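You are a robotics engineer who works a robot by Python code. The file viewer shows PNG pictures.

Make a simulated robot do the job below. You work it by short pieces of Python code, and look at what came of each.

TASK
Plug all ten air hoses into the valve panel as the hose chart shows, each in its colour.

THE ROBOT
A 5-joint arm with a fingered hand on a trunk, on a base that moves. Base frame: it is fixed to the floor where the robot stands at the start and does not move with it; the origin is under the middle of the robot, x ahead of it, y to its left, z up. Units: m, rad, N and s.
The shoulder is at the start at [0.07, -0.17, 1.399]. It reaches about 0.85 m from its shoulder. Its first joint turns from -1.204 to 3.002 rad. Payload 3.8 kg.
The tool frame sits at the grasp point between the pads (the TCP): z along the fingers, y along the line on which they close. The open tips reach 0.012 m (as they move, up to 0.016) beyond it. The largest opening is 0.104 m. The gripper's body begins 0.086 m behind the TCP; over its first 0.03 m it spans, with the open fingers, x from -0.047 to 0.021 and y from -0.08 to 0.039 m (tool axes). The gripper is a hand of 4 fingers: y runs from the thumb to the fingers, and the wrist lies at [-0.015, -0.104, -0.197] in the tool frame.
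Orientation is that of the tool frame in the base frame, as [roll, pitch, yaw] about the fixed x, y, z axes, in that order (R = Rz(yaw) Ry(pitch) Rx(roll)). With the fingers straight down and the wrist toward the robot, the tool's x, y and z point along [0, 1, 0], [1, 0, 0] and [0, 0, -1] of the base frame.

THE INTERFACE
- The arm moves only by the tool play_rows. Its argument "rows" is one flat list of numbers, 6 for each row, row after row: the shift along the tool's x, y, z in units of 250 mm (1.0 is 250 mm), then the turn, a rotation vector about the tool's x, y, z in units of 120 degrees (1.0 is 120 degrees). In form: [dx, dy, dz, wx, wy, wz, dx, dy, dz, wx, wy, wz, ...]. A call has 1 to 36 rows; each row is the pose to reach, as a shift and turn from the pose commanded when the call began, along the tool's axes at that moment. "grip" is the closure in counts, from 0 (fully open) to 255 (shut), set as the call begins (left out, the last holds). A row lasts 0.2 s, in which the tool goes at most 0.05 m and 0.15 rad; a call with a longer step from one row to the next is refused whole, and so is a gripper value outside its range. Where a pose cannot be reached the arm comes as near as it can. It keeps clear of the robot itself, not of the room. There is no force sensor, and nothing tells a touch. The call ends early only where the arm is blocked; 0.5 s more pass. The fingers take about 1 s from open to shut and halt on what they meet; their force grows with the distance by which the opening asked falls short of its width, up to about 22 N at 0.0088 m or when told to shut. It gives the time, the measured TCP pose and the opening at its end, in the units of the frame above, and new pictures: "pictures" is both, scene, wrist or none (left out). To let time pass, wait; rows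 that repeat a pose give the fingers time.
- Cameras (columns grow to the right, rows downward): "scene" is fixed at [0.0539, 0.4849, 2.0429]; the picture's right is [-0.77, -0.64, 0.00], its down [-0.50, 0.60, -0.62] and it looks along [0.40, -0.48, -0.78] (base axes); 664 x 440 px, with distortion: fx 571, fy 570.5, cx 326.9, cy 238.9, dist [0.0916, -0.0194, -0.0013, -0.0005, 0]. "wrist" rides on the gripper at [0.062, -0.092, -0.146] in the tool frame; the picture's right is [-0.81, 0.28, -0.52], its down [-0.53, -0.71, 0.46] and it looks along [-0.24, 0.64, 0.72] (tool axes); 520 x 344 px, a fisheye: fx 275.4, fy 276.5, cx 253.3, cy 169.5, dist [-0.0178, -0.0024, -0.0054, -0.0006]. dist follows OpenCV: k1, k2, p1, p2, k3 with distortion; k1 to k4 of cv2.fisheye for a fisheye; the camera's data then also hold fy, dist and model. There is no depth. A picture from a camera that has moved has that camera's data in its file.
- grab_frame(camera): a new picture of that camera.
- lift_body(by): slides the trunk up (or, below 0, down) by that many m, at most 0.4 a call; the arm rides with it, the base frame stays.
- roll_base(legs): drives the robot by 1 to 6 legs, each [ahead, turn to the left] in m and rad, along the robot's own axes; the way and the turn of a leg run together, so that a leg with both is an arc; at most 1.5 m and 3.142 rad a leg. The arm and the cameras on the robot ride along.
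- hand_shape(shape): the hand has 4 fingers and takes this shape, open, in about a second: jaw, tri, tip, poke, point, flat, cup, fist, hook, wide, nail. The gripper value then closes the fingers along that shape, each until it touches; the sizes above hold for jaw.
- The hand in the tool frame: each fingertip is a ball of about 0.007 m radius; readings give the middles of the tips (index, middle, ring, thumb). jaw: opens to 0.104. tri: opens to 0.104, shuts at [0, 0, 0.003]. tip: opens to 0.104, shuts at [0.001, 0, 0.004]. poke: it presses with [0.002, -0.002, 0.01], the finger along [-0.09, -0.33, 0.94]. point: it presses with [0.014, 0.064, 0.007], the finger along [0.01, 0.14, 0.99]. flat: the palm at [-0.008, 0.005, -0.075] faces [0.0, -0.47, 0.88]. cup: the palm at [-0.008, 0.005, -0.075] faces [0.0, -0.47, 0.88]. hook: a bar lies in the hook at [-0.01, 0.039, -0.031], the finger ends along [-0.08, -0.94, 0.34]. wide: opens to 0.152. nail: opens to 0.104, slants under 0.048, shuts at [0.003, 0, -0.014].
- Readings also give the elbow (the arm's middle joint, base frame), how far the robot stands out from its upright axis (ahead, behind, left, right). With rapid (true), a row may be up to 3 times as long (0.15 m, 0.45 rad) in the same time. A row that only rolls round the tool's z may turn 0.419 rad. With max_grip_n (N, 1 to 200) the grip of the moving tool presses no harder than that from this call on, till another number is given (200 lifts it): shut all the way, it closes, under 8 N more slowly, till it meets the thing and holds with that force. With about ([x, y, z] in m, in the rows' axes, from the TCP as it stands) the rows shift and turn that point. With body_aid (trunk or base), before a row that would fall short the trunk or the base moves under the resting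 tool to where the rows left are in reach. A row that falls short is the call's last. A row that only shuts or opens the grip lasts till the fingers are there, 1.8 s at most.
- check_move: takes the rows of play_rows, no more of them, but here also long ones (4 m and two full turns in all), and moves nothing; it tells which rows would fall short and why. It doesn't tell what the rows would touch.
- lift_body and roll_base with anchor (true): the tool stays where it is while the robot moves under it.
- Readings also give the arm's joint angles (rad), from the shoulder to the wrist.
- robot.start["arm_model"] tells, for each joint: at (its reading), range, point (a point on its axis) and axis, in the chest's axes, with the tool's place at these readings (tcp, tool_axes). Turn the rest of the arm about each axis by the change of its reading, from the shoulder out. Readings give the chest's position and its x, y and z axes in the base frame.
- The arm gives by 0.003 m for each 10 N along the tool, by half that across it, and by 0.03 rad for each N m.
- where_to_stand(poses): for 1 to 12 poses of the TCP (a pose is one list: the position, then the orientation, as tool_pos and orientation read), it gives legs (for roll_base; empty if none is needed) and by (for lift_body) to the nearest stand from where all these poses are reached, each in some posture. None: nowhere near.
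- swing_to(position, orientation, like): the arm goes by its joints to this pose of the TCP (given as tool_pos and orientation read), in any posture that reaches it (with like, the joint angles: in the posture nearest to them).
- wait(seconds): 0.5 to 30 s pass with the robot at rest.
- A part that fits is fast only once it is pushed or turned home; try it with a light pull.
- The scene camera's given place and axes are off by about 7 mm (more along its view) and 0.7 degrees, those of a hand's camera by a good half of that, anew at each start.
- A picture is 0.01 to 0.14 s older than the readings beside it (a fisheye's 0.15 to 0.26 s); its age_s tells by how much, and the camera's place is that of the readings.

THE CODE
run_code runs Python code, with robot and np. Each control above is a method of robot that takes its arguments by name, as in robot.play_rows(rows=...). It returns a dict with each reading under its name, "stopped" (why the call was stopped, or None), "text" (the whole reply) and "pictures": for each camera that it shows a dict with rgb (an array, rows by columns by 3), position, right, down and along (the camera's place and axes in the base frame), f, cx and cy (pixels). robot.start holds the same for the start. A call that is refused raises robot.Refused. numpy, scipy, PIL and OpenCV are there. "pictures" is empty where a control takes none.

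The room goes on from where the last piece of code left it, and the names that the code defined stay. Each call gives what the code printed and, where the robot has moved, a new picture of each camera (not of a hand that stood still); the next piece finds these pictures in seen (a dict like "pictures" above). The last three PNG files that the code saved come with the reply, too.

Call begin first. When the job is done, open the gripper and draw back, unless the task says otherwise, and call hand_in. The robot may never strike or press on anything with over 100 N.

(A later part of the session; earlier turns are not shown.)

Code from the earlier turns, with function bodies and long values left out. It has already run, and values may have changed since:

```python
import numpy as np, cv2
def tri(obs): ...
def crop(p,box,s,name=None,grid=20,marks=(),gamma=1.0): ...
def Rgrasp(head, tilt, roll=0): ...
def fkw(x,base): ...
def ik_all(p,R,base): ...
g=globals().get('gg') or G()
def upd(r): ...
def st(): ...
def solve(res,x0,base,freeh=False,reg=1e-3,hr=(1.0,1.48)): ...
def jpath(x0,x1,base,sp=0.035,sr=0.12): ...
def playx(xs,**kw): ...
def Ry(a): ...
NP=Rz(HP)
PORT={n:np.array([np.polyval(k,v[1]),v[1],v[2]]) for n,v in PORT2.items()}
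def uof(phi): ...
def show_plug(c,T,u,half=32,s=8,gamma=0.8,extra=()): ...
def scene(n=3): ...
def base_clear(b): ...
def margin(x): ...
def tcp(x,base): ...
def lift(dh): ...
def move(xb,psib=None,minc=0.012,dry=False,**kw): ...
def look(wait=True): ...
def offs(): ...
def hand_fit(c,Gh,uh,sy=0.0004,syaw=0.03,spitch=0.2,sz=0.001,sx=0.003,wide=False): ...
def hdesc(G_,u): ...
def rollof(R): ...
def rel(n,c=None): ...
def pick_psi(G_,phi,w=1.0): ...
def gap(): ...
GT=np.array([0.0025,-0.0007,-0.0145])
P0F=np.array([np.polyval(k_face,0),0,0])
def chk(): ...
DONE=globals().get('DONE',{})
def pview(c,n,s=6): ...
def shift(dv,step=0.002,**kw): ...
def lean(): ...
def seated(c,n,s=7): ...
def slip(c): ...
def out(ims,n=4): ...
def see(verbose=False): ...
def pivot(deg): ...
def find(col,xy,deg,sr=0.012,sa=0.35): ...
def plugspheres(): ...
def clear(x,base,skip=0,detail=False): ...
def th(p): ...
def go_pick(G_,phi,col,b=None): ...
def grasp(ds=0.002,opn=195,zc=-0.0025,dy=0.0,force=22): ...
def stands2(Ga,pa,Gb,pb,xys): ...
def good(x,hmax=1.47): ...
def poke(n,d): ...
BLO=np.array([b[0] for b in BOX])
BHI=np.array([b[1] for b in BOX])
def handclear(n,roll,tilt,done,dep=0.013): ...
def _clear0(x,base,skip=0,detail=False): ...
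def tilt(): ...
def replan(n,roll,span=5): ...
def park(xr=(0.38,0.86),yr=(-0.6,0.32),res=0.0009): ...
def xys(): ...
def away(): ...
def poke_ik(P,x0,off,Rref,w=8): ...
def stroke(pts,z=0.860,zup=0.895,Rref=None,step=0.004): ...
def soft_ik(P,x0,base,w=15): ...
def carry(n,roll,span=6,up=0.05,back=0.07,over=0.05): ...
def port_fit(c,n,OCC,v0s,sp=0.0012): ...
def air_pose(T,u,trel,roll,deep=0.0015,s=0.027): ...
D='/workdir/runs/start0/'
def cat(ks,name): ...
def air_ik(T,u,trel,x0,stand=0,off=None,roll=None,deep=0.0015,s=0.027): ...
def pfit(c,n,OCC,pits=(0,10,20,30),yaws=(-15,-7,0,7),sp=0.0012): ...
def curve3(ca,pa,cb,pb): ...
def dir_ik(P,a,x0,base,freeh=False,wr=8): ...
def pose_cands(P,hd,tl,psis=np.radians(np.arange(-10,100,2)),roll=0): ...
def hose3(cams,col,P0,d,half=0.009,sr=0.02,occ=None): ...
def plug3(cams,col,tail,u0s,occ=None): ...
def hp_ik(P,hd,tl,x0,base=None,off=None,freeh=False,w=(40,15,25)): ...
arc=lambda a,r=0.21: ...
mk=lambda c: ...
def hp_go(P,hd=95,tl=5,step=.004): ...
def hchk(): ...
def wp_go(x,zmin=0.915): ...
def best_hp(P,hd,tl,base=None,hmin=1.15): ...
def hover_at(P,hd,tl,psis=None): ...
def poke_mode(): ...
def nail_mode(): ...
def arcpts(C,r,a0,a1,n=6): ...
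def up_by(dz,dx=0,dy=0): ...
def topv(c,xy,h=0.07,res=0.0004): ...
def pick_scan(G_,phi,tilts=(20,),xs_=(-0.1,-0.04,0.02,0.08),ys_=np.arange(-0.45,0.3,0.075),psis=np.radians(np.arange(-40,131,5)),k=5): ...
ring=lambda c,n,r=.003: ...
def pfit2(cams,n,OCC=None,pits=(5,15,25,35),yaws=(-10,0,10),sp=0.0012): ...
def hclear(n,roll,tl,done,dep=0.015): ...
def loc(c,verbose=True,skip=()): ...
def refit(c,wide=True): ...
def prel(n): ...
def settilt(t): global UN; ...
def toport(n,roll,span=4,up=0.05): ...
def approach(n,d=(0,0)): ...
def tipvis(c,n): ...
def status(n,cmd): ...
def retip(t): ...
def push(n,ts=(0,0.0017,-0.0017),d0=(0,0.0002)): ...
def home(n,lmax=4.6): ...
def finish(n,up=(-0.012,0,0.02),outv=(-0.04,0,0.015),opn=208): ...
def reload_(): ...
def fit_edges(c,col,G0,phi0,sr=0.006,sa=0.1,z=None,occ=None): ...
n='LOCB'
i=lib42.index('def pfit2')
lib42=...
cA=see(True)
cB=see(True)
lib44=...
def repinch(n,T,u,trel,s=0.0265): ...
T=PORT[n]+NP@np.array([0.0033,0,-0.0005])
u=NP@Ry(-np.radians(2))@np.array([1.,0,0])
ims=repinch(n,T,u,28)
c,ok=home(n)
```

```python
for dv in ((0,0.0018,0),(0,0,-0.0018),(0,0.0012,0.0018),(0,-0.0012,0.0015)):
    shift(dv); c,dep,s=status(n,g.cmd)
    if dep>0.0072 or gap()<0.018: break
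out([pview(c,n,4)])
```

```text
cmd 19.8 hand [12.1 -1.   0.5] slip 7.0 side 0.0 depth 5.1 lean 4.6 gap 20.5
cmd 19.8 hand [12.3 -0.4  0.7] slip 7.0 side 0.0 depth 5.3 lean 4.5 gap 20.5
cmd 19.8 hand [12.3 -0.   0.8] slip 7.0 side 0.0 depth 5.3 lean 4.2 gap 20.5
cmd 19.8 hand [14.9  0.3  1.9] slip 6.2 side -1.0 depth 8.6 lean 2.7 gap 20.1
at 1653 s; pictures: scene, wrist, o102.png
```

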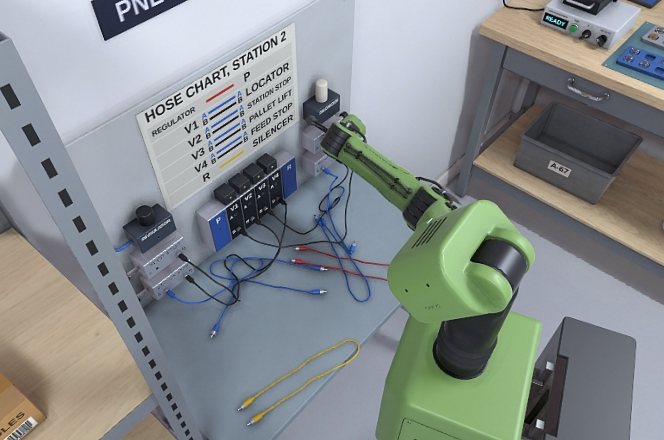

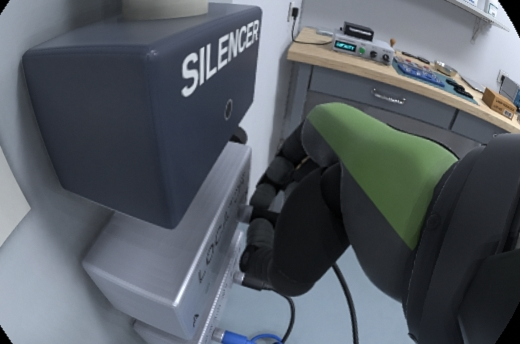

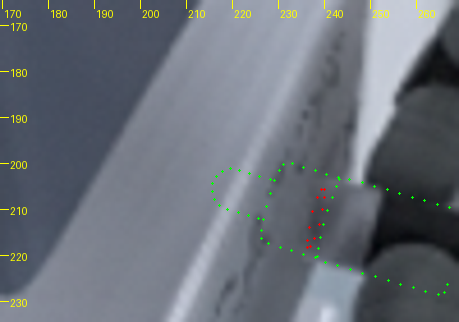

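```python
ims=finish(n)
lib44+='''
YP=-0.0023
def collarvis(c,n):
    """is the collar/sleeve line of the held plug clear of the blocks above the port"""
    P=c['tp']+c['tR']@(g.Gh+0.009*g.uh); Q=(np.linspace(P,c['position'],40)[3:]-P0F)@NP
    return not np.any(np.all((Q[:,None]>BLO[None]-0.002)&(Q[:,None]<BHI[None]),axis=2))
def status(n,cmd):
    c=see(); e,a=rel(n); L=lean()-g.l0; s,y=slip(c)
    if not collarvis(c,n) or (s<0.0004*L-0.0003): s=max(0.0012*L,getattr(g,'s',0)*(L>1.5)); print('est',end=' ')
    g.s=s
    print('cmd %.1f hand %s slip %.1f side %.1f depth %.1f lean %.1f gap %.1f'%(cmd*1000,(e*1000).round(1),s*1000,y*1000,(e[0]-s)*1000,L,gap()*1000)); return c,e[0]-s,s
def home(n,lmax=4.4):
    if tilt()<19: pivot(24-tilt()); g.u0=g.uh.copy()
    wig=[(0,.0012,.0015),(0,-.002,0),(0,0,-.0025),(0,.002,0),(0,-.0006,.002)]
    for k,st_ in enumerate((0.003,0.003,0.002,0.002,0.002,0.002,0.002)):
        shift((st_,st_*.08,st_*.12)); g.cmd+=st_; c,dep,s=status(n,g.cmd); L=lean()-g.l0
        if dep>0.0074 and L>1.8: return c,True
        if gap()<0.016 or (dep<0.003 and L>1.3): break
        if dep<0.0074 and (L>3.1 or s>0.0055):
            for dv in wig:
                shift(dv); c,dep,s=status(n,g.cmd)
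                if dep>0.0074: return c,True
            shift((0,-.0006,-.001))
        if s>0.0072 or L>lmax: break
    print('NO CLICK'); return c,False
def finish(n,up=(-0.012,0,0.02),outv=(-0.04,0,0.015),opn=208):
    b=(lean()-g.l0+0.3)*0.0028; shift((-b,0,0)); g.cmd-=b; c,dep,s=status(n,g.cmd)
    if dep<0.0062: print('NOT HOME, still held'); return [pview(c,n,4)]
    if lean()-g.l0<-0.3: shift((-(lean()-g.l0)*0.002,0,0))
    g.hold=False; upd(robot.play_rows(rows=[0]*6*2,grip=opn))
    if tilt()<17: pivot(20-tilt())
    shift(up,step=.005); shift(outv,step=.01); DONE[n]=g.pk[2]; c=see(True); im=seated(c,n,4)
    if g.dep<0.0074: print('NOT SEATED?'); DONE.pop(n)
    return [im]
'''
open(D+'lib44.py','w').write(lib44); exec(lib44)
print(DONE); park(); out(ims)
```

```text
cmd 10.6 hand [12.2  0.8  1.7] slip 3.5 side 1.5 depth 8.7 lean -0.9 gap 21.0
LOCB depth 8.8 mm
loc 2 [-0.3 -0.7 -0.4] LOCB depth 8.6 mm
{'PALB': 'black', 'V3B': 'black', 'PALA': 'blue', 'STAA': 'blue', 'V2B': 'black', 'STAB': 'black', 'FEEDB': 'black', 'V4B': 'black', 'V1B': 'black', 'LOCB': 'black'}
at 1666 s; pictures: scene, wrist, o103.png, o104.png
```

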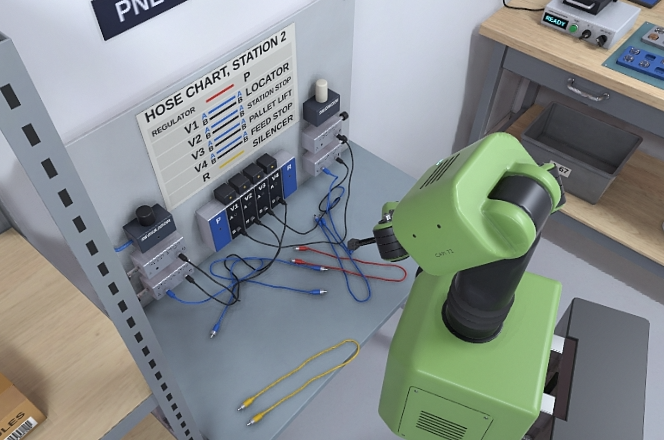

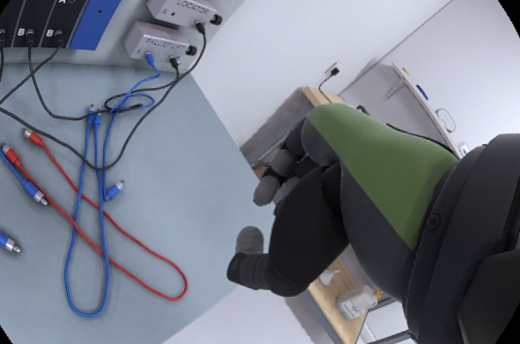

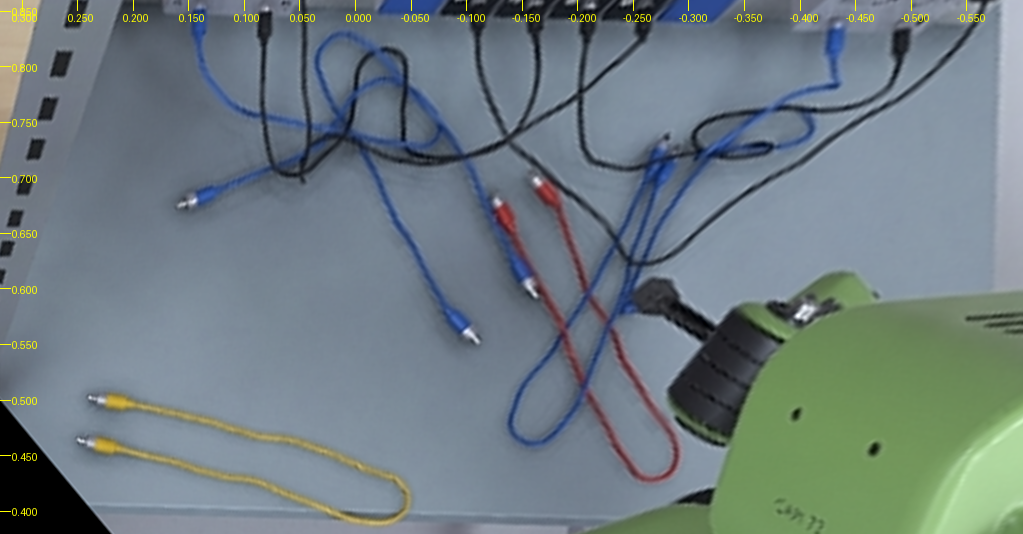

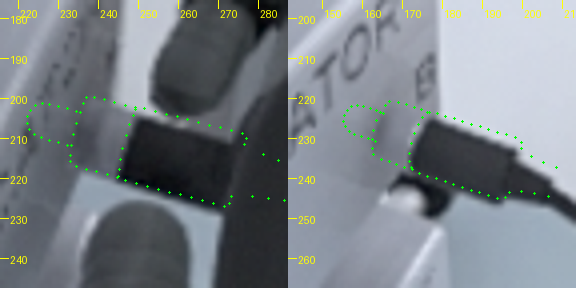

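```python
pb=find('blue',(0.566,-0.095),-143); Ph=pb[0]-0.045*uof(pb[1]); hd0=np.degrees(pb[1])+180; print(Ph,hd0)
way=[(Ph,hd0,10),((0.48,-0.05,0.92),20,15),((0.36,0.02,0.96),5,20),((0.25,0.05,1.02),0,25),((0.45,0.18,1.0),-20,15),((0.58,0.22,0.865),-20,15)]
for xy in ((0.0,-0.4),(-0.08,-0.3),(-0.1,-0.15),(-0.15,0.0),(-0.15,0.15)):
    o=[]
    for P,hd,tl in way:
        r=[(best_hp(P,hd,tl,np.r_[xy,psi]),psi) for psi in (0.4,0.7,1.0,1.3,1.6,1.9) if base_clear(np.r_[xy,psi])>0.01]; (sc,x,e),psi=min(r,key=lambda a:a[0][0]); o.append((psi,round(sc,1)))
    print(xy,o)
```

```text
blue [ 0.5711 -0.0913] -140
[ 0.6057 -0.0626  0.8563] 39.64881827641949
(0.0, -0.4) [(1.6, np.float64(3.1)), (1.6, np.float64(6.1)), (1.9, np.float64(20.3)), (1.9, np.float64(36.5)), (1.9, np.float64(31.9)), (1.9, np.float64(27.8))]
(-0.08, -0.3) [(1.3, np.float64(2.3)), (1.6, np.float64(11.2)), (1.6, np.float64(18.6)), (1.9, np.float64(29.5)), (1.6, np.float64(35.3)), (1.9, np.float64(31.2))]
(-0.1, -0.15) [(1.0, np.float64(2.1)), (1.3, np.float64(3.9)), (1.9, np.float64(16.4)), (1.9, np.float64(27.3)), (1.6, np.float64(21.6)), (1.3, np.float64(31.3))]
(-0.15, 0.0) [(0.7, np.float64(2.6)), (1.0, np.float64(2.3)), (1.6, np.float64(11.1)), (1.9, np.float64(20.4)), (1.3, np.float64(20.0)), (1.0, np.float64(32.2))]
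(-0.15, 0.15) [(0.4, np.float64(3.6)), (0.7, np.float64(2.1)), (1.0, np.float64(10.6)), (1.3, np.float64(10.5)), (1.0, np.float64(18.4)), (0.4, np.float64(34.3))]
at 1666 s; pictures: none, as the robot has not moved
```

```python
g.rev=True; settilt(8); pk=pb
o=pick_psi(pk[0],th(pk[1]),0); print([(round(a[0],2),round(a[1],2),a[2].round(2)) for a in o[:6]])
ims=[go_pick(*pk)]; st(); ims+=grasp(ds=0.002,opn=198,force=22); out(ims)
```

```text
[(np.float64(0.89), np.float64(0.87), array([-0.87,  0.88,  1.92, -1.27,  2.43,  1.38])), (np.float64(0.9), np.float64(0.91), array([-0.91,  0.89,  1.9 , -1.24,  2.49,  1.38])), (np.float64(0.95), np.float64(0.94), array([-0.93,  0.88,  1.9 , -1.24,  2.52,  1.38])), (np.float64(0.95), np.float64(0.84), array([-0.83,  0.87,  1.94, -1.3 ,  2.37,  1.38])), (np.float64(1.03), np.float64(0.8), array([-0.79,  0.86,  1.96, -1.32,  2.31,  1.37])), (np.float64(1.11), np.float64(0.77), array([-0.76,  0.86,  1.97, -1.34,  2.26,  1.36]))]
move lattaltal clear 0.076 box [ 0.43 -0.25  0.94] [ 0.55 -0.08  1.08]
plug [ 0.5699 -0.0926  0.8563] -138.9 moved [-1.2 -1.3  0. ]
p [ 0.5392 -0.1215  0.8821] rpy [-178.6   -6.6   38.8] x [-0.997  0.93   1.974 -1.23   2.51   1.416] base [0.0956 0.1055 0.84  ] w 0.0268
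refit [0.9 0.3 0. ] 1.7
down [ 0.  -0.   0.   0.2  2.1 -0.1] [0.857, 0.8585]
shut idx [  4.   12.  -16.2] th [  3.1 -10.6 -17.7] gap 22.7 G [  1.3   0.1 -15.2] tilt -173.7 yaw -1.0 tip [-24.5  -0.3 -18.1]
priors [  1.3   0.2 -13.2] [  1.3  -0.4 -12.2]
up idx [  3.8  10.3 -14. ] th [  3.2  -8.8 -15.9] gap 19.2 G [  0.7  -0.1 -12.8] tilt 179.8 yaw -1.1 tip [-25.3  -0.6 -12.7]
at 1688 s; pictures: scene, wrist, o105.png
```

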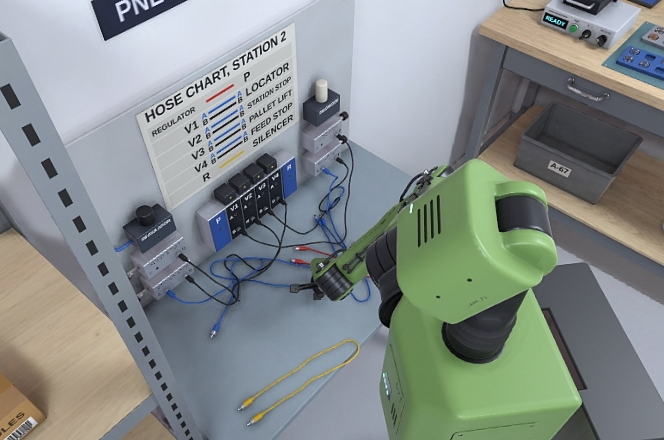

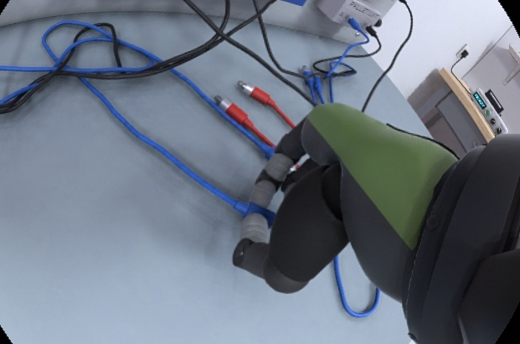

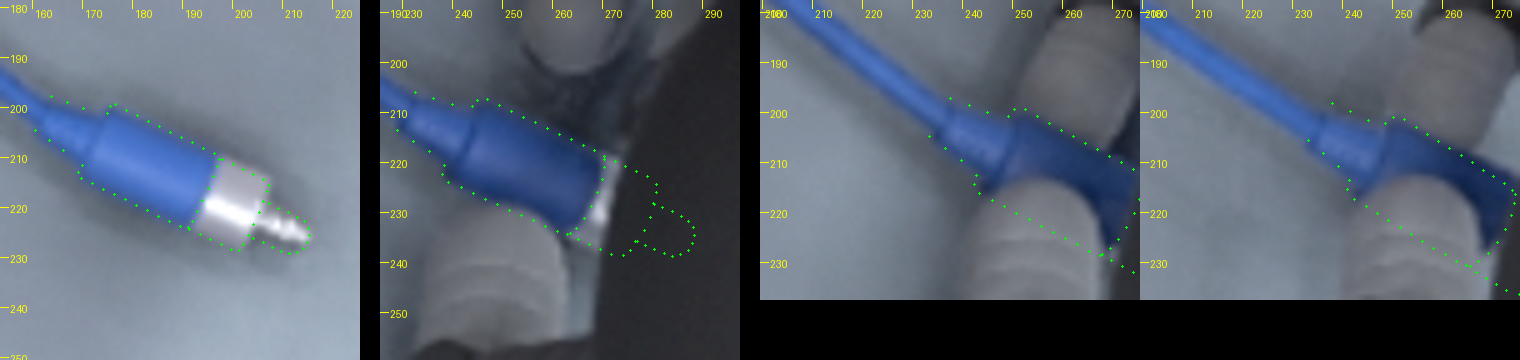

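```python
lift(0.03); sc,x,e=best_hp((0.54,-0.06,0.925),40,8,np.r_[g.base[:2],0.3]); print(x,e); g.sp,g.sr=0.022,0.09
move(x,0.3,zmin=0.905); chk(); ims=[]
for k in range(2):
    upd(robot.roll_base(legs=[[-0.11,0]])); chk(); c=look(); print(tcp(g.x,g.base),gap()); ims.append(crop(scene(),(180,220,380,350),3,gamma=.8))
out(ims)
```

```text
[-0.1802  0.5225  2.4833 -1.8399  1.3299  1.2548] [ 0.   1.8 -5.8  8.3]
move taltaltal clear 0.049 box [ 0.51 -0.17  0.91] [ 0.56 -0.06  0.98]
[ 0.4344 -0.099   0.9245] 0.021524172457959907
[ 0.3339 -0.124   0.9239] 0.021524172457959907
at 1708 s; pictures: scene, wrist, o106.png
```

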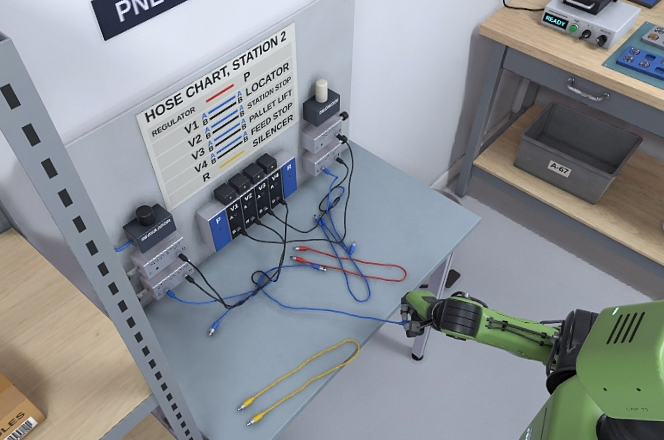

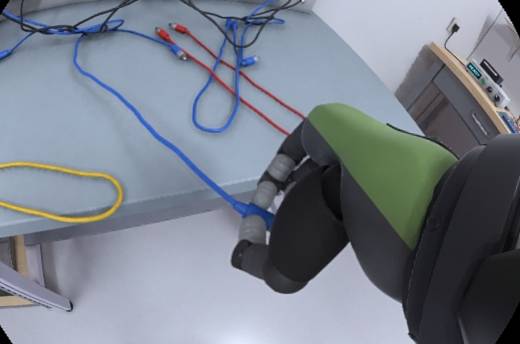

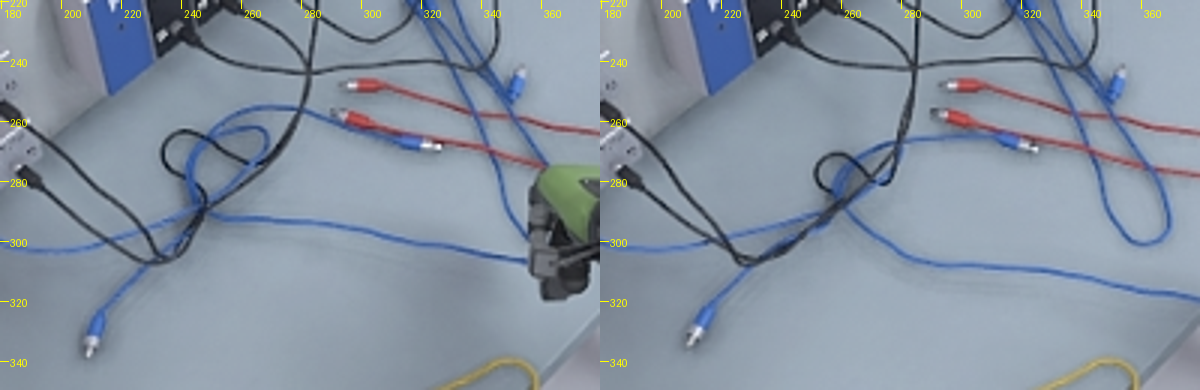

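```python
ims=[]
for k in range(2):
    upd(robot.roll_base(legs=[[-0.08,0]])); chk(); c=look(); print(tcp(g.x,g.base),gap(),lean()); ims.append(crop(scene(),(180,220,380,350),3.5,gamma=.8))
out(ims)
```

```text
[ 0.2563 -0.1527  0.9236] 0.021196697856034088 0.4
[ 0.1828 -0.1734  0.9241] 0.020842744540966768 0.4
at 1712 s; pictures: scene, wrist, o107.png
```

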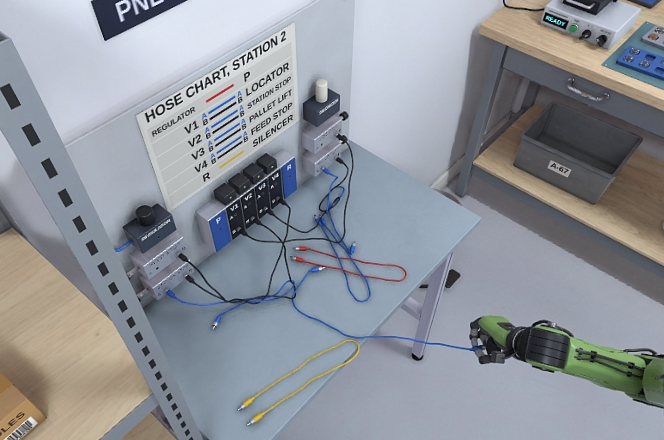

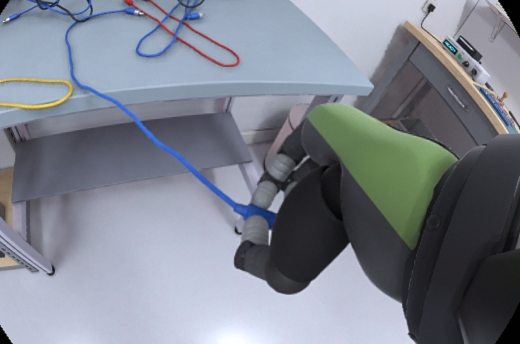

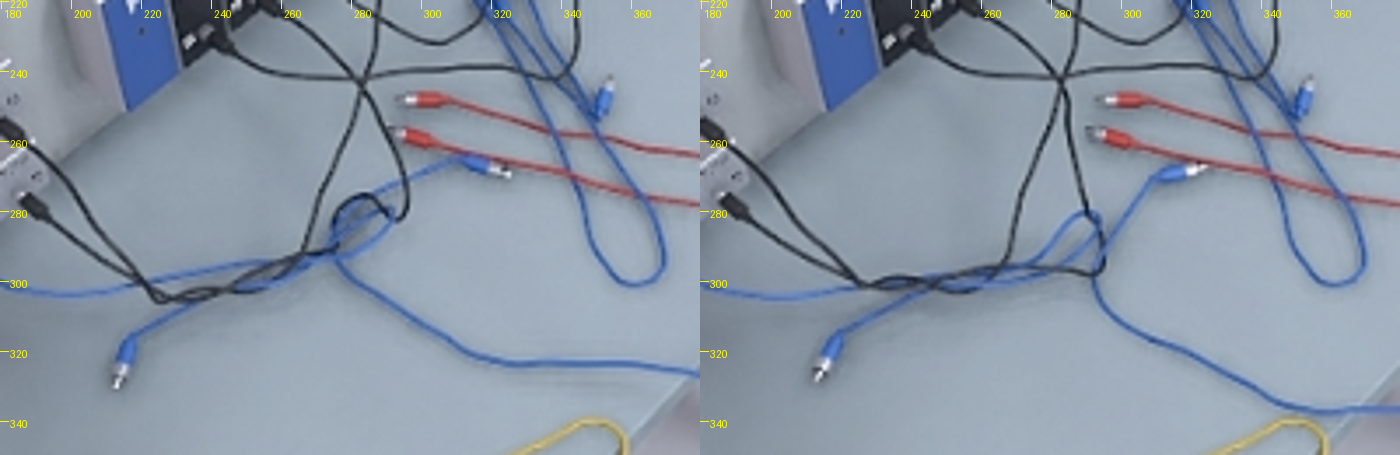

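```python
ims=[]; lift(0.08)
for k in range(2):
    upd(robot.roll_base(legs=[[-0.06,0]])); chk(); c=look(); print(tcp(g.x,g.base),gap(),lean()); ims.append(crop(scene(),(180,220,380,350),3.5,gamma=.8))
out(ims)
```

```text
[ 0.123  -0.1899  1.0037] 0.021007379655730508 0.1
[ 0.0678 -0.2096  1.005 ] 0.021007379655730508 0.1
at 1719 s; pictures: scene, wrist, o108.png
```

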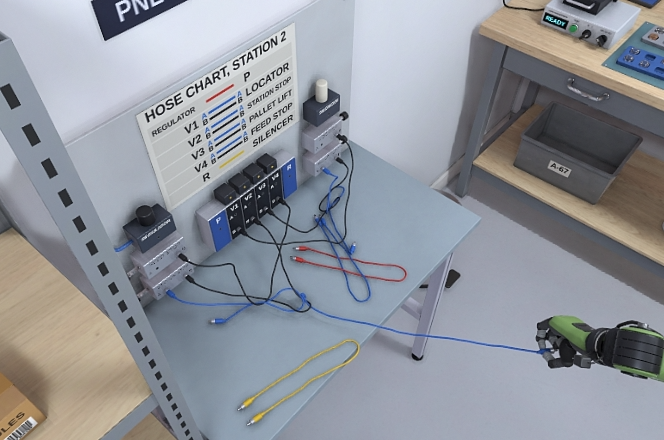

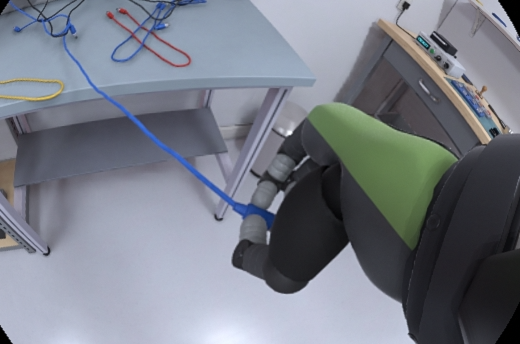

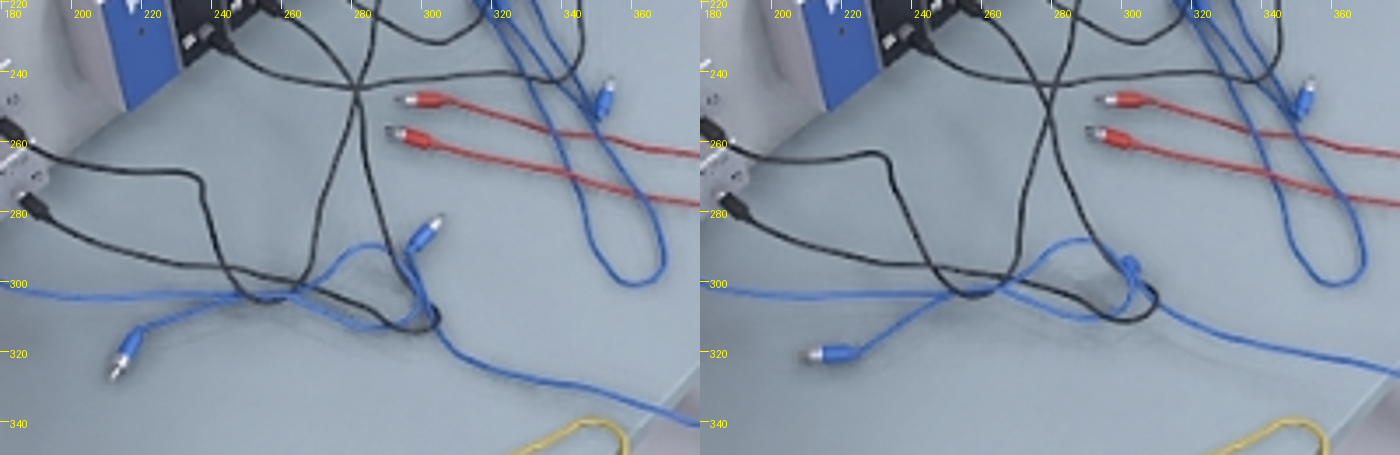

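```python
ims=[crop(c,(20,0,120,70),5,gamma=.7)]
for k in range(2):
    lift(0.07); chk(); c=look(); print(tcp(g.x,g.base),gap(),lean()); ims.append(crop(scene(),(250,260,350,340),5,gamma=.8))
out(ims)
```

```text
[ 0.068  -0.2092  1.0735] 0.021367732682715777 -0.1
[ 0.0675 -0.2095  1.145 ] 0.021367732682715777 -0.0
at 1723 s; pictures: scene, wrist, o109.png
```

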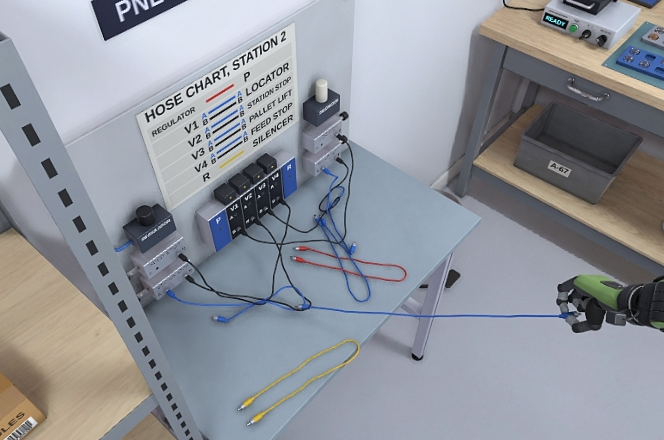

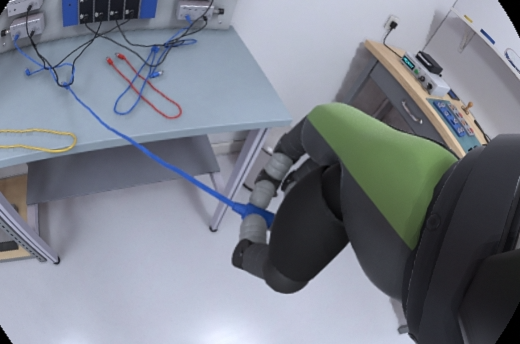

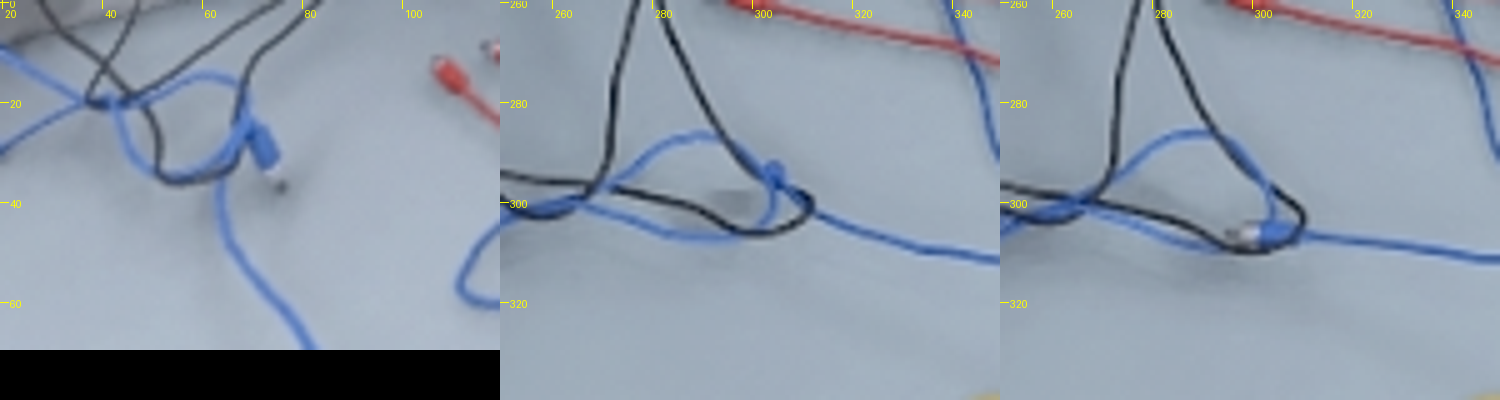

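```python
ims=[]
for k in range(2):
    upd(robot.roll_base(legs=[[-0.035,0]])); chk(); c=look(); print(tcp(g.x,g.base),gap(),lean()); ims.append(crop(scene(),(260,260,380,350),5,gamma=.8))
out(ims); st()
```

```text
[ 0.0291 -0.2193  1.1453] 0.020118399538730708 2.6
[-0.0026 -0.23    1.1438] 0.020118399538730708 2.1
p [-0.003  -0.2311  1.1297] rpy [-178.6  -13.9   47.9] x [-0.176   0.522   2.489  -1.848   1.328   1.4715] base [-0.4463 -0.0636  0.297 ] w 0.0068
at 1728 s; pictures: scene, wrist, o110.png
```

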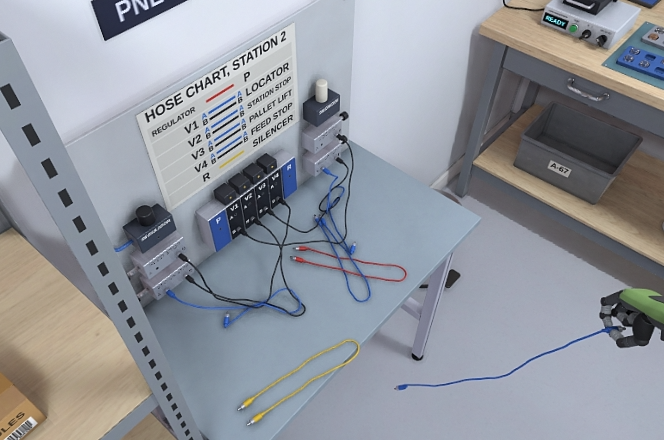

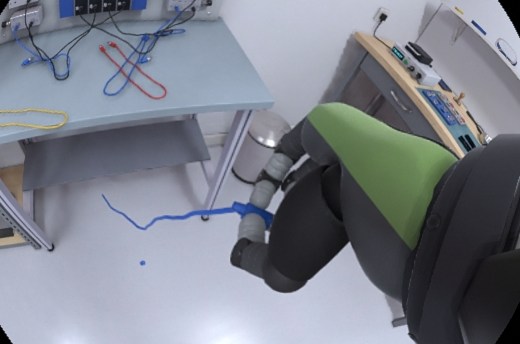

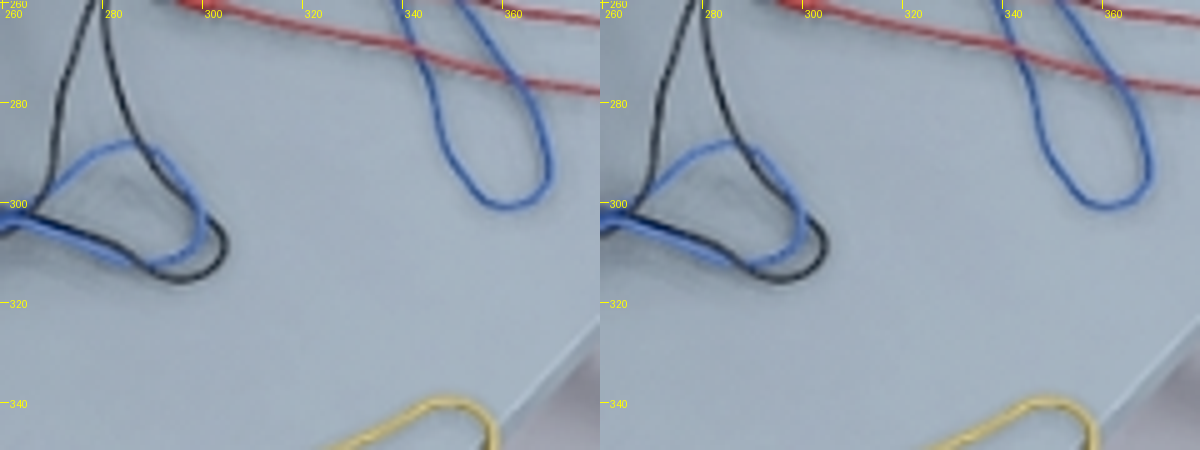

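```python
upd(robot.wait(seconds=12)); c=look(); S=scene(); print(gap()); out([crop(S,(440,280,664,440),4,gamma=.8),crop(c,(100,150,300,344),3.3,gamma=.8)])
```

```text
0.020118399538730708
at 1743 s; pictures: scene, wrist, o111.png
```

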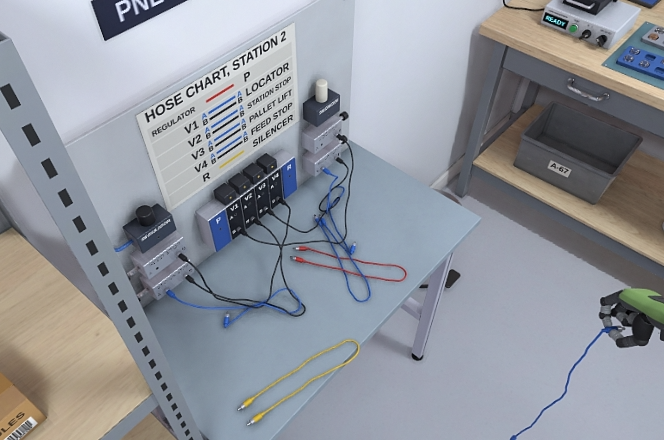

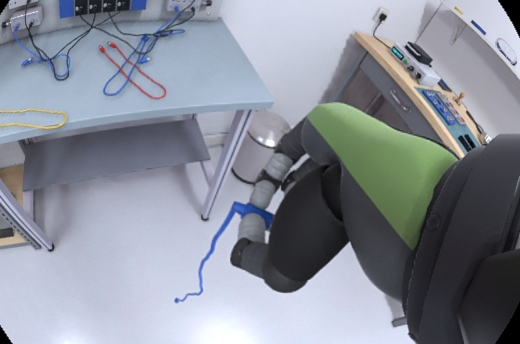

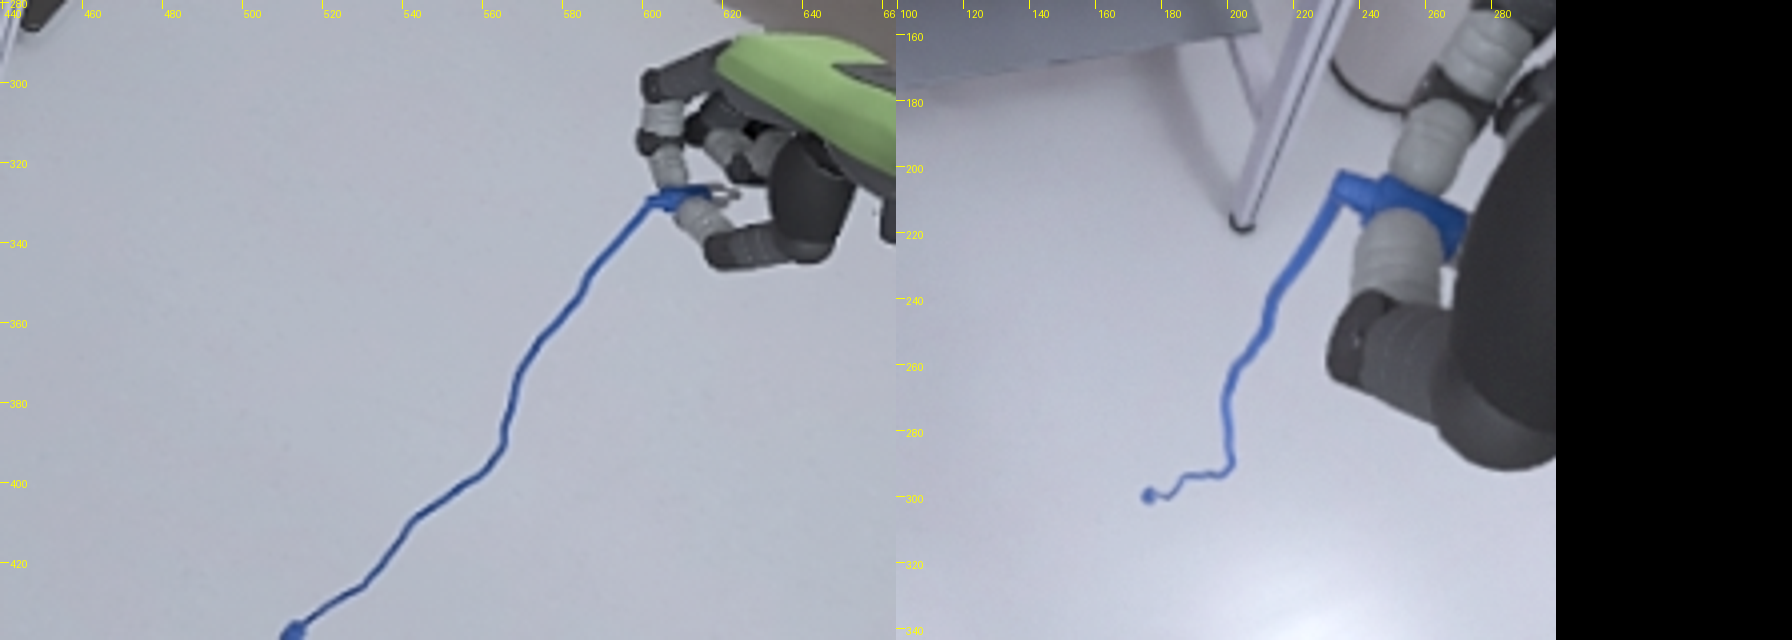

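```python
Pb,r=tri([(c,(176.5,299.5)),(S,(513,437))]); print(Pb,r,tcp(g.x,g.base))
def hang_ik(P,x0,base,freeh=True,hd=None,wt=3):
    def res(p,R):
        r=np.r_[(p+R@GT-P)*1000,R[2,1]*12,max(0,R[2,0]-0.35)*60,R[2,0]*wt]
        return r if hd is None else np.r_[r,(R[:2,1]-np.array([np.sin(hd),-np.cos(hd)]))*6]
    x,e=solve(res,x0,base,freeh,reg=0.5,hr=(1.1,1.485)); p,R=fkw(x,base); return x,round(e,1),np.degrees([np.arcsin(R[2,1]),np.arctan2(R[2,0],-R[2,2]),np.arctan2(R[0,1],-R[1,1])]).round()
for b in ((0.0,-0.1,0.3),(0.0,-0.1,0.8),(-0.05,0.1,0.3)):
  for z in (1.25,1.35,1.45,1.52):
    o=[hang_ik(np.array([0.6,-0.42,z]),np.array(s),np.array(b)) for s in (g.x,[0.5,0.5,1.8,-1.8,1.5,1.48],[0,1.8,1.8,-1,2.5,1.48],[1,1.2,1.5,-1.5,1.0,1.48])]; x,e,a=min(o,key=lambda a:a[1]); print(b,z,x.round(2),e,a)
```

```text
[ 0.0228 -0.2159  0.5878] [array([-0. , -0.4]), array([0.3, 0.4])] [-0.0024 -0.2303  1.1441]
(0.0, -0.1, 0.3) 1.25 [ 0.45  0.74  1.83 -1.98  0.53  1.48] 1.2 [  2. -21.  57.]
(0.0, -0.1, 0.3) 1.35 [ 0.55  0.79  2.01 -1.98 -0.1   1.48] 2.0 [  2. -41.  86.]
(0.0, -0.1, 0.3) 1.45 [ 0.72  0.82  2.1  -1.98 -0.51  1.48] 2.5 [  2. -56. 101.]
(0.0, -0.1, 0.3) 1.52 [ 0.89  0.8   2.11 -1.98 -0.76  1.48] 2.7 [  2. -64. 108.]
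(0.0, -0.1, 0.8) 1.25 [-1.03  1.57  1.88 -1.98  0.12  1.48] 7.5 [ -36. -132.   80.]
(0.0, -0.1, 0.8) 1.35 [ 1.09  1.55  1.89 -1.98 -1.01  1.12] 3.0 [  1. -83.  97.]
(0.0, -0.1, 0.8) 1.45 [ 0.39  2.07  1.61 -1.83 -0.82  1.11] 2.7 [  -1. -116.   72.]
(0.0, -0.1, 0.8) 1.52 [ 0.7   2.01  1.68 -1.33 -1.14  1.1 ] 2.2 [  -1. -132.   90.]
(-0.05, 0.1, 0.3) 1.25 [ 0.94  0.96  1.04 -1.79  0.93  1.4 ] 0.0 [ 0.  0. 11.]
(-0.05, 0.1, 0.3) 1.35 [ 0.96  0.96  1.05 -1.8   0.9   1.48] 0.0 [ 0.  0. 12.]
(-0.05, 0.1, 0.3) 1.45 [ 1.22  0.98  1.04 -1.82  0.54  1.48] 0.1 [ 0.  2. 28.]
(-0.05, 0.1, 0.3) 1.52 [ 1.51  0.96  0.9  -1.79  0.19  1.48] 0.2 [ 0.  4. 44.]
at 1743 s; pictures: none, as the robot has not moved
```

```python
bL=np.array([-0.05,0.06,0.3])
PP=np.array([(0.655,-0.44),(0.53,-0.43),(0.485,-0.37),(0.49,-0.15),(0.50,0.03)]); SS=np.r_[0,np.cumsum(np.linalg.norm(np.diff(PP,axis=0),axis=1))]
pth=lambda s:np.array([np.interp(s,SS,PP[:,0]),np.interp(s,SS,PP[:,1])])
def layP(s): return np.r_[pth(s+0.05*min(1,s/0.025)),0.85+0.585-s]
x=np.array([1.4,0.96,0.95,-1.8,0.3,1.48]); x,e,a=hang_ik(np.r_[pth(0),1.50],x,bL,False); xtop=x.copy(); print(x.round(2),e,a)
for s in np.arange(0,0.54,0.06):
    x,e,a=hang_ik(layP(s),x,bL,False); print(round(s,2),layP(s).round(2),x.round(2),e,a,round(clear(x,bL),3))
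print([ (round(clear(v,g.base),2),round(tcp(v,g.base)[2],2),round(np.degrees(np.arcsin(fkw(v,g.base)[1][2,1])))) for v in jpath(g.x,np.r_[xtop[:5],g.x[5]],g.base,0.12,0.5)])
```

```text
[ 1.71  0.87  0.53 -1.53 -0.05  1.48] 0.3 [ 1.  4. 60.]
0.0 [ 0.66 -0.44  1.44] [ 1.4   0.88  0.76 -1.59  0.19  1.48] 0.1 [-0. -1. 48.] 0.149
0.06 [ 0.55 -0.43  1.38] [ 1.41  0.94  0.58 -1.98 -0.12  1.48] 6.5 [-33.  -9.  56.] 0.222
0.12 [ 0.5  -0.39  1.32] [ 1.59  0.88  0.06 -1.98 -1.47  1.48] 7.1 [-36.  24. 155.] 0.209
0.18 [ 0.49 -0.34  1.26] [ 1.39  0.8   0.06 -1.98 -0.62  1.48] 13.6 [-62.  19. 111.] 0.188
0.24 [ 0.49 -0.28  1.2 ] [ 1.26  0.64  0.06 -1.98 -0.7   1.48] 12.1 [-67.  33. 136.] 0.165
0.3 [ 0.49 -0.22  1.14] [ 1.16  0.48  0.06 -1.93 -0.92  1.48] 10.6 [-61.  50. 170.] 0.159
0.36 [ 0.49 -0.16  1.08] [ 1.09  0.34  0.06 -1.79 -0.94  1.48] 10.4 [-59.  45. 176.] 0.138
0.42 [ 0.49 -0.1   1.02] [ 1.03  0.22  0.06 -1.61 -1.08  1.48] 9.6 [ -52.   37. -177.] 0.118
0.48 [ 0.5  -0.04  0.96] [ 0.91  0.1   0.18 -1.68 -2.97  1.48] 0.9 [ -4.   9. -85.] 0.091
0.54 [0.5  0.02 0.9 ] [ 0.83  0.01  0.19 -1.39 -2.97  1.48] 3.4 [-16.   4. -81.] 0.035
[(np.float64(0.11), np.float64(1.17), 5), (np.float64(0.14), np.float64(1.22), 9), (np.float64(0.16), np.float64(1.28), 11), (np.float64(0.18), np.float64(1.35), 10), (np.float64(0.2), np.float64(1.41), 8), (np.float64(0.21), np.float64(1.46), 4), (np.float64(0.21), np.float64(1.49), 1)]
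at 1743 s; pictures: none, as the robot has not moved
```

```python
lib45='''
def cands(P,base,hds,tls,rolls=(0,)):
    o=[]
    for hd in hds:
        for tl in tls:
            for rl in rolls:
                R=Rgrasp(np.radians(hd),np.radians(tl),np.radians(rl))
                for x in ik_all(np.array(P)-R@GT,R,base):
                    if margin(x)>0.06 and 1.05<x[5]<1.484 and x[2]>0.35 and abs(x[1])>0.2 and clear(x,base,4)>0.02: o.append((x,hd,tl,rl))
    return o
def dp_path(Cs,x0=None,tl0=10):
    W=np.array([1,1,1,1,1,8.]); prev=None; back=[]
    for C in Cs:
        X=np.array([a[0] for a in C]); u=np.array([abs(a[2]-tl0)*0.002+abs(a[3])*0.004 for a in C])
        if prev is None: cost=u+(0 if x0 is None else 0.1*np.abs((X-x0)*W).sum(1))
        else:
            M=cost[None]+(((X[:,None]-prev[None])*W)**2).sum(2); back.append(M.argmin(1)); cost=M.min(1)+u
        prev=X
    k=int(cost.argmin()); idx=[k]
    for b in back[::-1]: k=int(b[k]); idx.append(k)
    return [C[k] for C,k in zip(Cs,idx[::-1])],cost.min()
'''
open(D+'lib45.py','w').write(lib45); exec(lib45)
ss=[0,0.03,0.09,0.15,0.22,0.29,0.36,0.43,0.50,0.55]; Ps=[np.r_[pth(0),1.50]]+[layP(s) for s in ss]; res_={}
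for b in ((-0.05,0.06,0.3),(-0.15,0.0,0.4),(-0.15,0.1,0.3),(-0.2,-0.1,0.6)):
    Cs=[cands(P,np.array(b),range(-10,131,10),(-15,0,15,30),(0,)) for P in Ps]; print(b,[len(C) for C in Cs])
    if min(map(len,Cs)): res_[b]=dp_path(Cs); print(res_[b][1])
bb=min(res_,key=lambda k:res_[k][1]); [print(a[0].round(2),a[1:]) for a in res_[bb][0]]; print(bb)
```

```text
(-0.05, 0.06, 0.3) [7, 15, 22, 5, 1, 1, 5, 28, 24, 7, 0]
(-0.15, 0.0, 0.4) [0, 2, 22, 18, 1, 5, 19, 22, 14, 3, 0]
(-0.15, 0.1, 0.3) [0, 0, 5, 24, 21, 8, 22, 23, 22, 6, 0]
(-0.2, -0.1, 0.6) [0, 2, 24, 16, 3, 3, 15, 18, 16, 5, 1]
Traceback (most recent call last):
  File "code211", line 28, in <module>
    bb=min(res_,key=lambda k:res_[k][1]); [print(a[0].round(2),a[1:]) for a in res_[bb][0]]; print(bb)
ValueError: min() iterable argument is empty
at 1743 s; pictures: none, as the robot has not moved
```

```python
Ps=Ps[:-1]; res_={}
for b in ((-0.05,0.06,0.3),(-0.08,0.03,0.3),(-0.08,0.06,0.4),(-0.1,0.0,0.35),(-0.05,0.1,0.25)):
    Cs=[cands(P,np.array(b),range(-10,131,7),(-20,-10,0,10,20,30),(0,)) for P in Ps]; print(b,[len(C) for C in Cs])
    if min(map(len,Cs)): res_[b]=dp_path(Cs); print(res_[b][1])
bb=min(res_,key=lambda k:res_[k][1]); [print(a[0].round(2),a[1:]) for a in res_[bb][0]]; print(bb)
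```

```text
(-0.05, 0.06, 0.3) [13, 26, 46, 4, 1, 1, 9, 52, 45, 14]
23.471730350346668
(-0.08, 0.03, 0.3) [8, 19, 51, 7, 5, 5, 29, 48, 31, 0]
(-0.08, 0.06, 0.4) [7, 17, 63, 7, 1, 1, 5, 54, 53, 39]
35.467558421611514
(-0.1, 0.0, 0.35) [6, 19, 47, 7, 3, 4, 30, 44, 26, 1]
28.539800044299376
(-0.05, 0.1, 0.25) [4, 12, 55, 17, 3, 6, 12, 57, 55, 22]
22.766356231638188
[ 1.52  0.88  0.78 -1.51  0.82  1.46] (18, 30, 0)
[ 1.36  0.89  0.9  -1.54  1.    1.42] (11, 30, 0)
[ 1.04  1.01  1.35 -1.92  1.4   1.41] (-10, 30, 0)
[-0.67  1.99  0.36  1.54  2.47  1.36] (95, 30, 0)
[-0.77  1.85  0.76  1.37  2.05  1.46] (116, 30, 0)
[-0.78  1.93  0.97  1.33  1.94  1.4 ] (130, 30, 0)
[-0.77  1.94  1.26  1.04  1.96  1.38] (130, 30, 0)
[-0.72  1.95  1.55  0.68  2.07  1.32] (123, 30, 0)
[-0.69  2.11  1.82  0.3   2.11  1.25] (123, 20, 0)
[-0.68  2.51  2.1  -0.2   2.27  1.16] (123, 0, 0)
(-0.05, 0.1, 0.25)
at 1743 s; pictures: none, as the robot has not moved
```

```python
lib45+='''
def cands2(P,xy,psis,hds,tls):
    o=[]
    for psi in psis:
        b=np.r_[xy,psi]
        if base_clear(b)<0.01: continue
        o+=[(np.r_[a[0],psi],*a[1:]) for a in cands(P,b,hds,tls) if a[0][3]<0.3]
    return o
def dp_path(Cs,x0=None,tl0=10):
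    prev=None; back=[]
    for C in Cs:
        X=np.array([a[0] for a in C]); W=np.array([1,1,1,1,1,8.,3.])[:X.shape[1]]; u=np.array([abs(a[2]-tl0)*0.002+abs(a[3])*0.004 for a in C])
        if prev is None: cost=u+(0 if x0 is None else 0.1*np.abs((X-x0)*W).sum(1))
        else:
            M=cost[None]+(((X[:,None]-prev[None])*W)**2).sum(2); back.append(M.argmin(1)); cost=M.min(1)+u
        prev=X
    k=int(cost.argmin()); idx=[k]
    for b in back[::-1]: k=int(b[k]); idx.append(k)
    return [C[k] for C,k in zip(Cs,idx[::-1])],cost.min()
'''
open(D+'lib45.py','w').write(lib45); exec(lib45)
PP=np.array([(0.63,-0.46),(0.53,-0.43),(0.49,-0.36),(0.495,-0.15),(0.50,0.04)]); SS=np.r_[0,np.cumsum(np.linalg.norm(np.diff(PP,axis=0),axis=1))]
ss=[0,0.04,0.10,0.16,0.22,0.28,0.34,0.40,0.46,0.52,0.56]; Ps=[np.r_[pth(0),1.48]]+[layP(s) for s in ss]; res_={}
import time; t0=time.time()
for xy in ((-0.2,-0.1),(-0.2,0.0),(-0.17,0.08)):
    Cs=[cands2(P,np.array(xy),np.arange(0.2,1.45,0.15),range(-20,101,15) if k<len(Ps)-1 else (-20,-10,0,10,20),(-15,0,15,30)) for k,P in enumerate(Ps)]; print(xy,[len(C) for C in Cs],round(time.time()-t0))
    if min(map(len,Cs)): res_[xy]=dp_path(Cs); print(res_[xy][1])
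bb=min(res_,key=lambda k:res_[k][1]); [print(a[0].round(2),a[1:]) for a in res_[bb][0]]; print(bb)
```

```text
(-0.2, -0.1) [14, 23, 165, 43, 2, 4, 10, 21, 29, 41, 64, 20] 7
15.659726189229714
(-0.2, 0.0) [0, 0, 127, 177, 64, 11, 10, 18, 32, 52, 72, 26] 15
(-0.17, 0.08) [0, 0, 85, 190, 99, 33, 9, 20, 36, 53, 75, 26] 23
[ 1.69  0.88  0.48 -1.33  0.63  1.44  0.5 ] (40, 30, 0)
[ 1.69  0.88  0.48 -1.33  0.63  1.39  0.5 ] (40, 30, 0)
[ 1.9   0.86  0.62 -1.76  0.02  1.28  0.5 ] (70, 15, 0)
[ 2.08  0.78  0.52 -1.86 -0.15  1.16  0.5 ] (85, 15, 0)
[ 2.14  0.52  0.4  -1.84 -0.01  1.06  0.35] (85, 15, 0)
[ 0.96  0.31  1.63 -1.94  0.7   1.32  0.2 ] (55, 15, 0)
[ 0.47  0.58  1.75 -1.82  1.3   1.42  0.5 ] (40, 15, 0)
[ 0.32  0.63  1.72 -1.74  1.5   1.42  0.65] (40, 15, 0)
[ 0.23  0.67  1.65 -1.68  1.67  1.4   0.8 ] (40, 15, 0)
[ 0.16  0.69  1.52 -1.6   1.83  1.39  0.95] (40, 15, 0)
[ 0.13  0.7   1.35 -1.5   1.96  1.38  1.1 ] (40, 15, 0)
[ 0.24  0.68  0.91 -1.45  2.29  1.4   1.25] (20, 15, 0)
(-0.2, -0.1)
at 1743 s; pictures: none, as the robot has not moved
```

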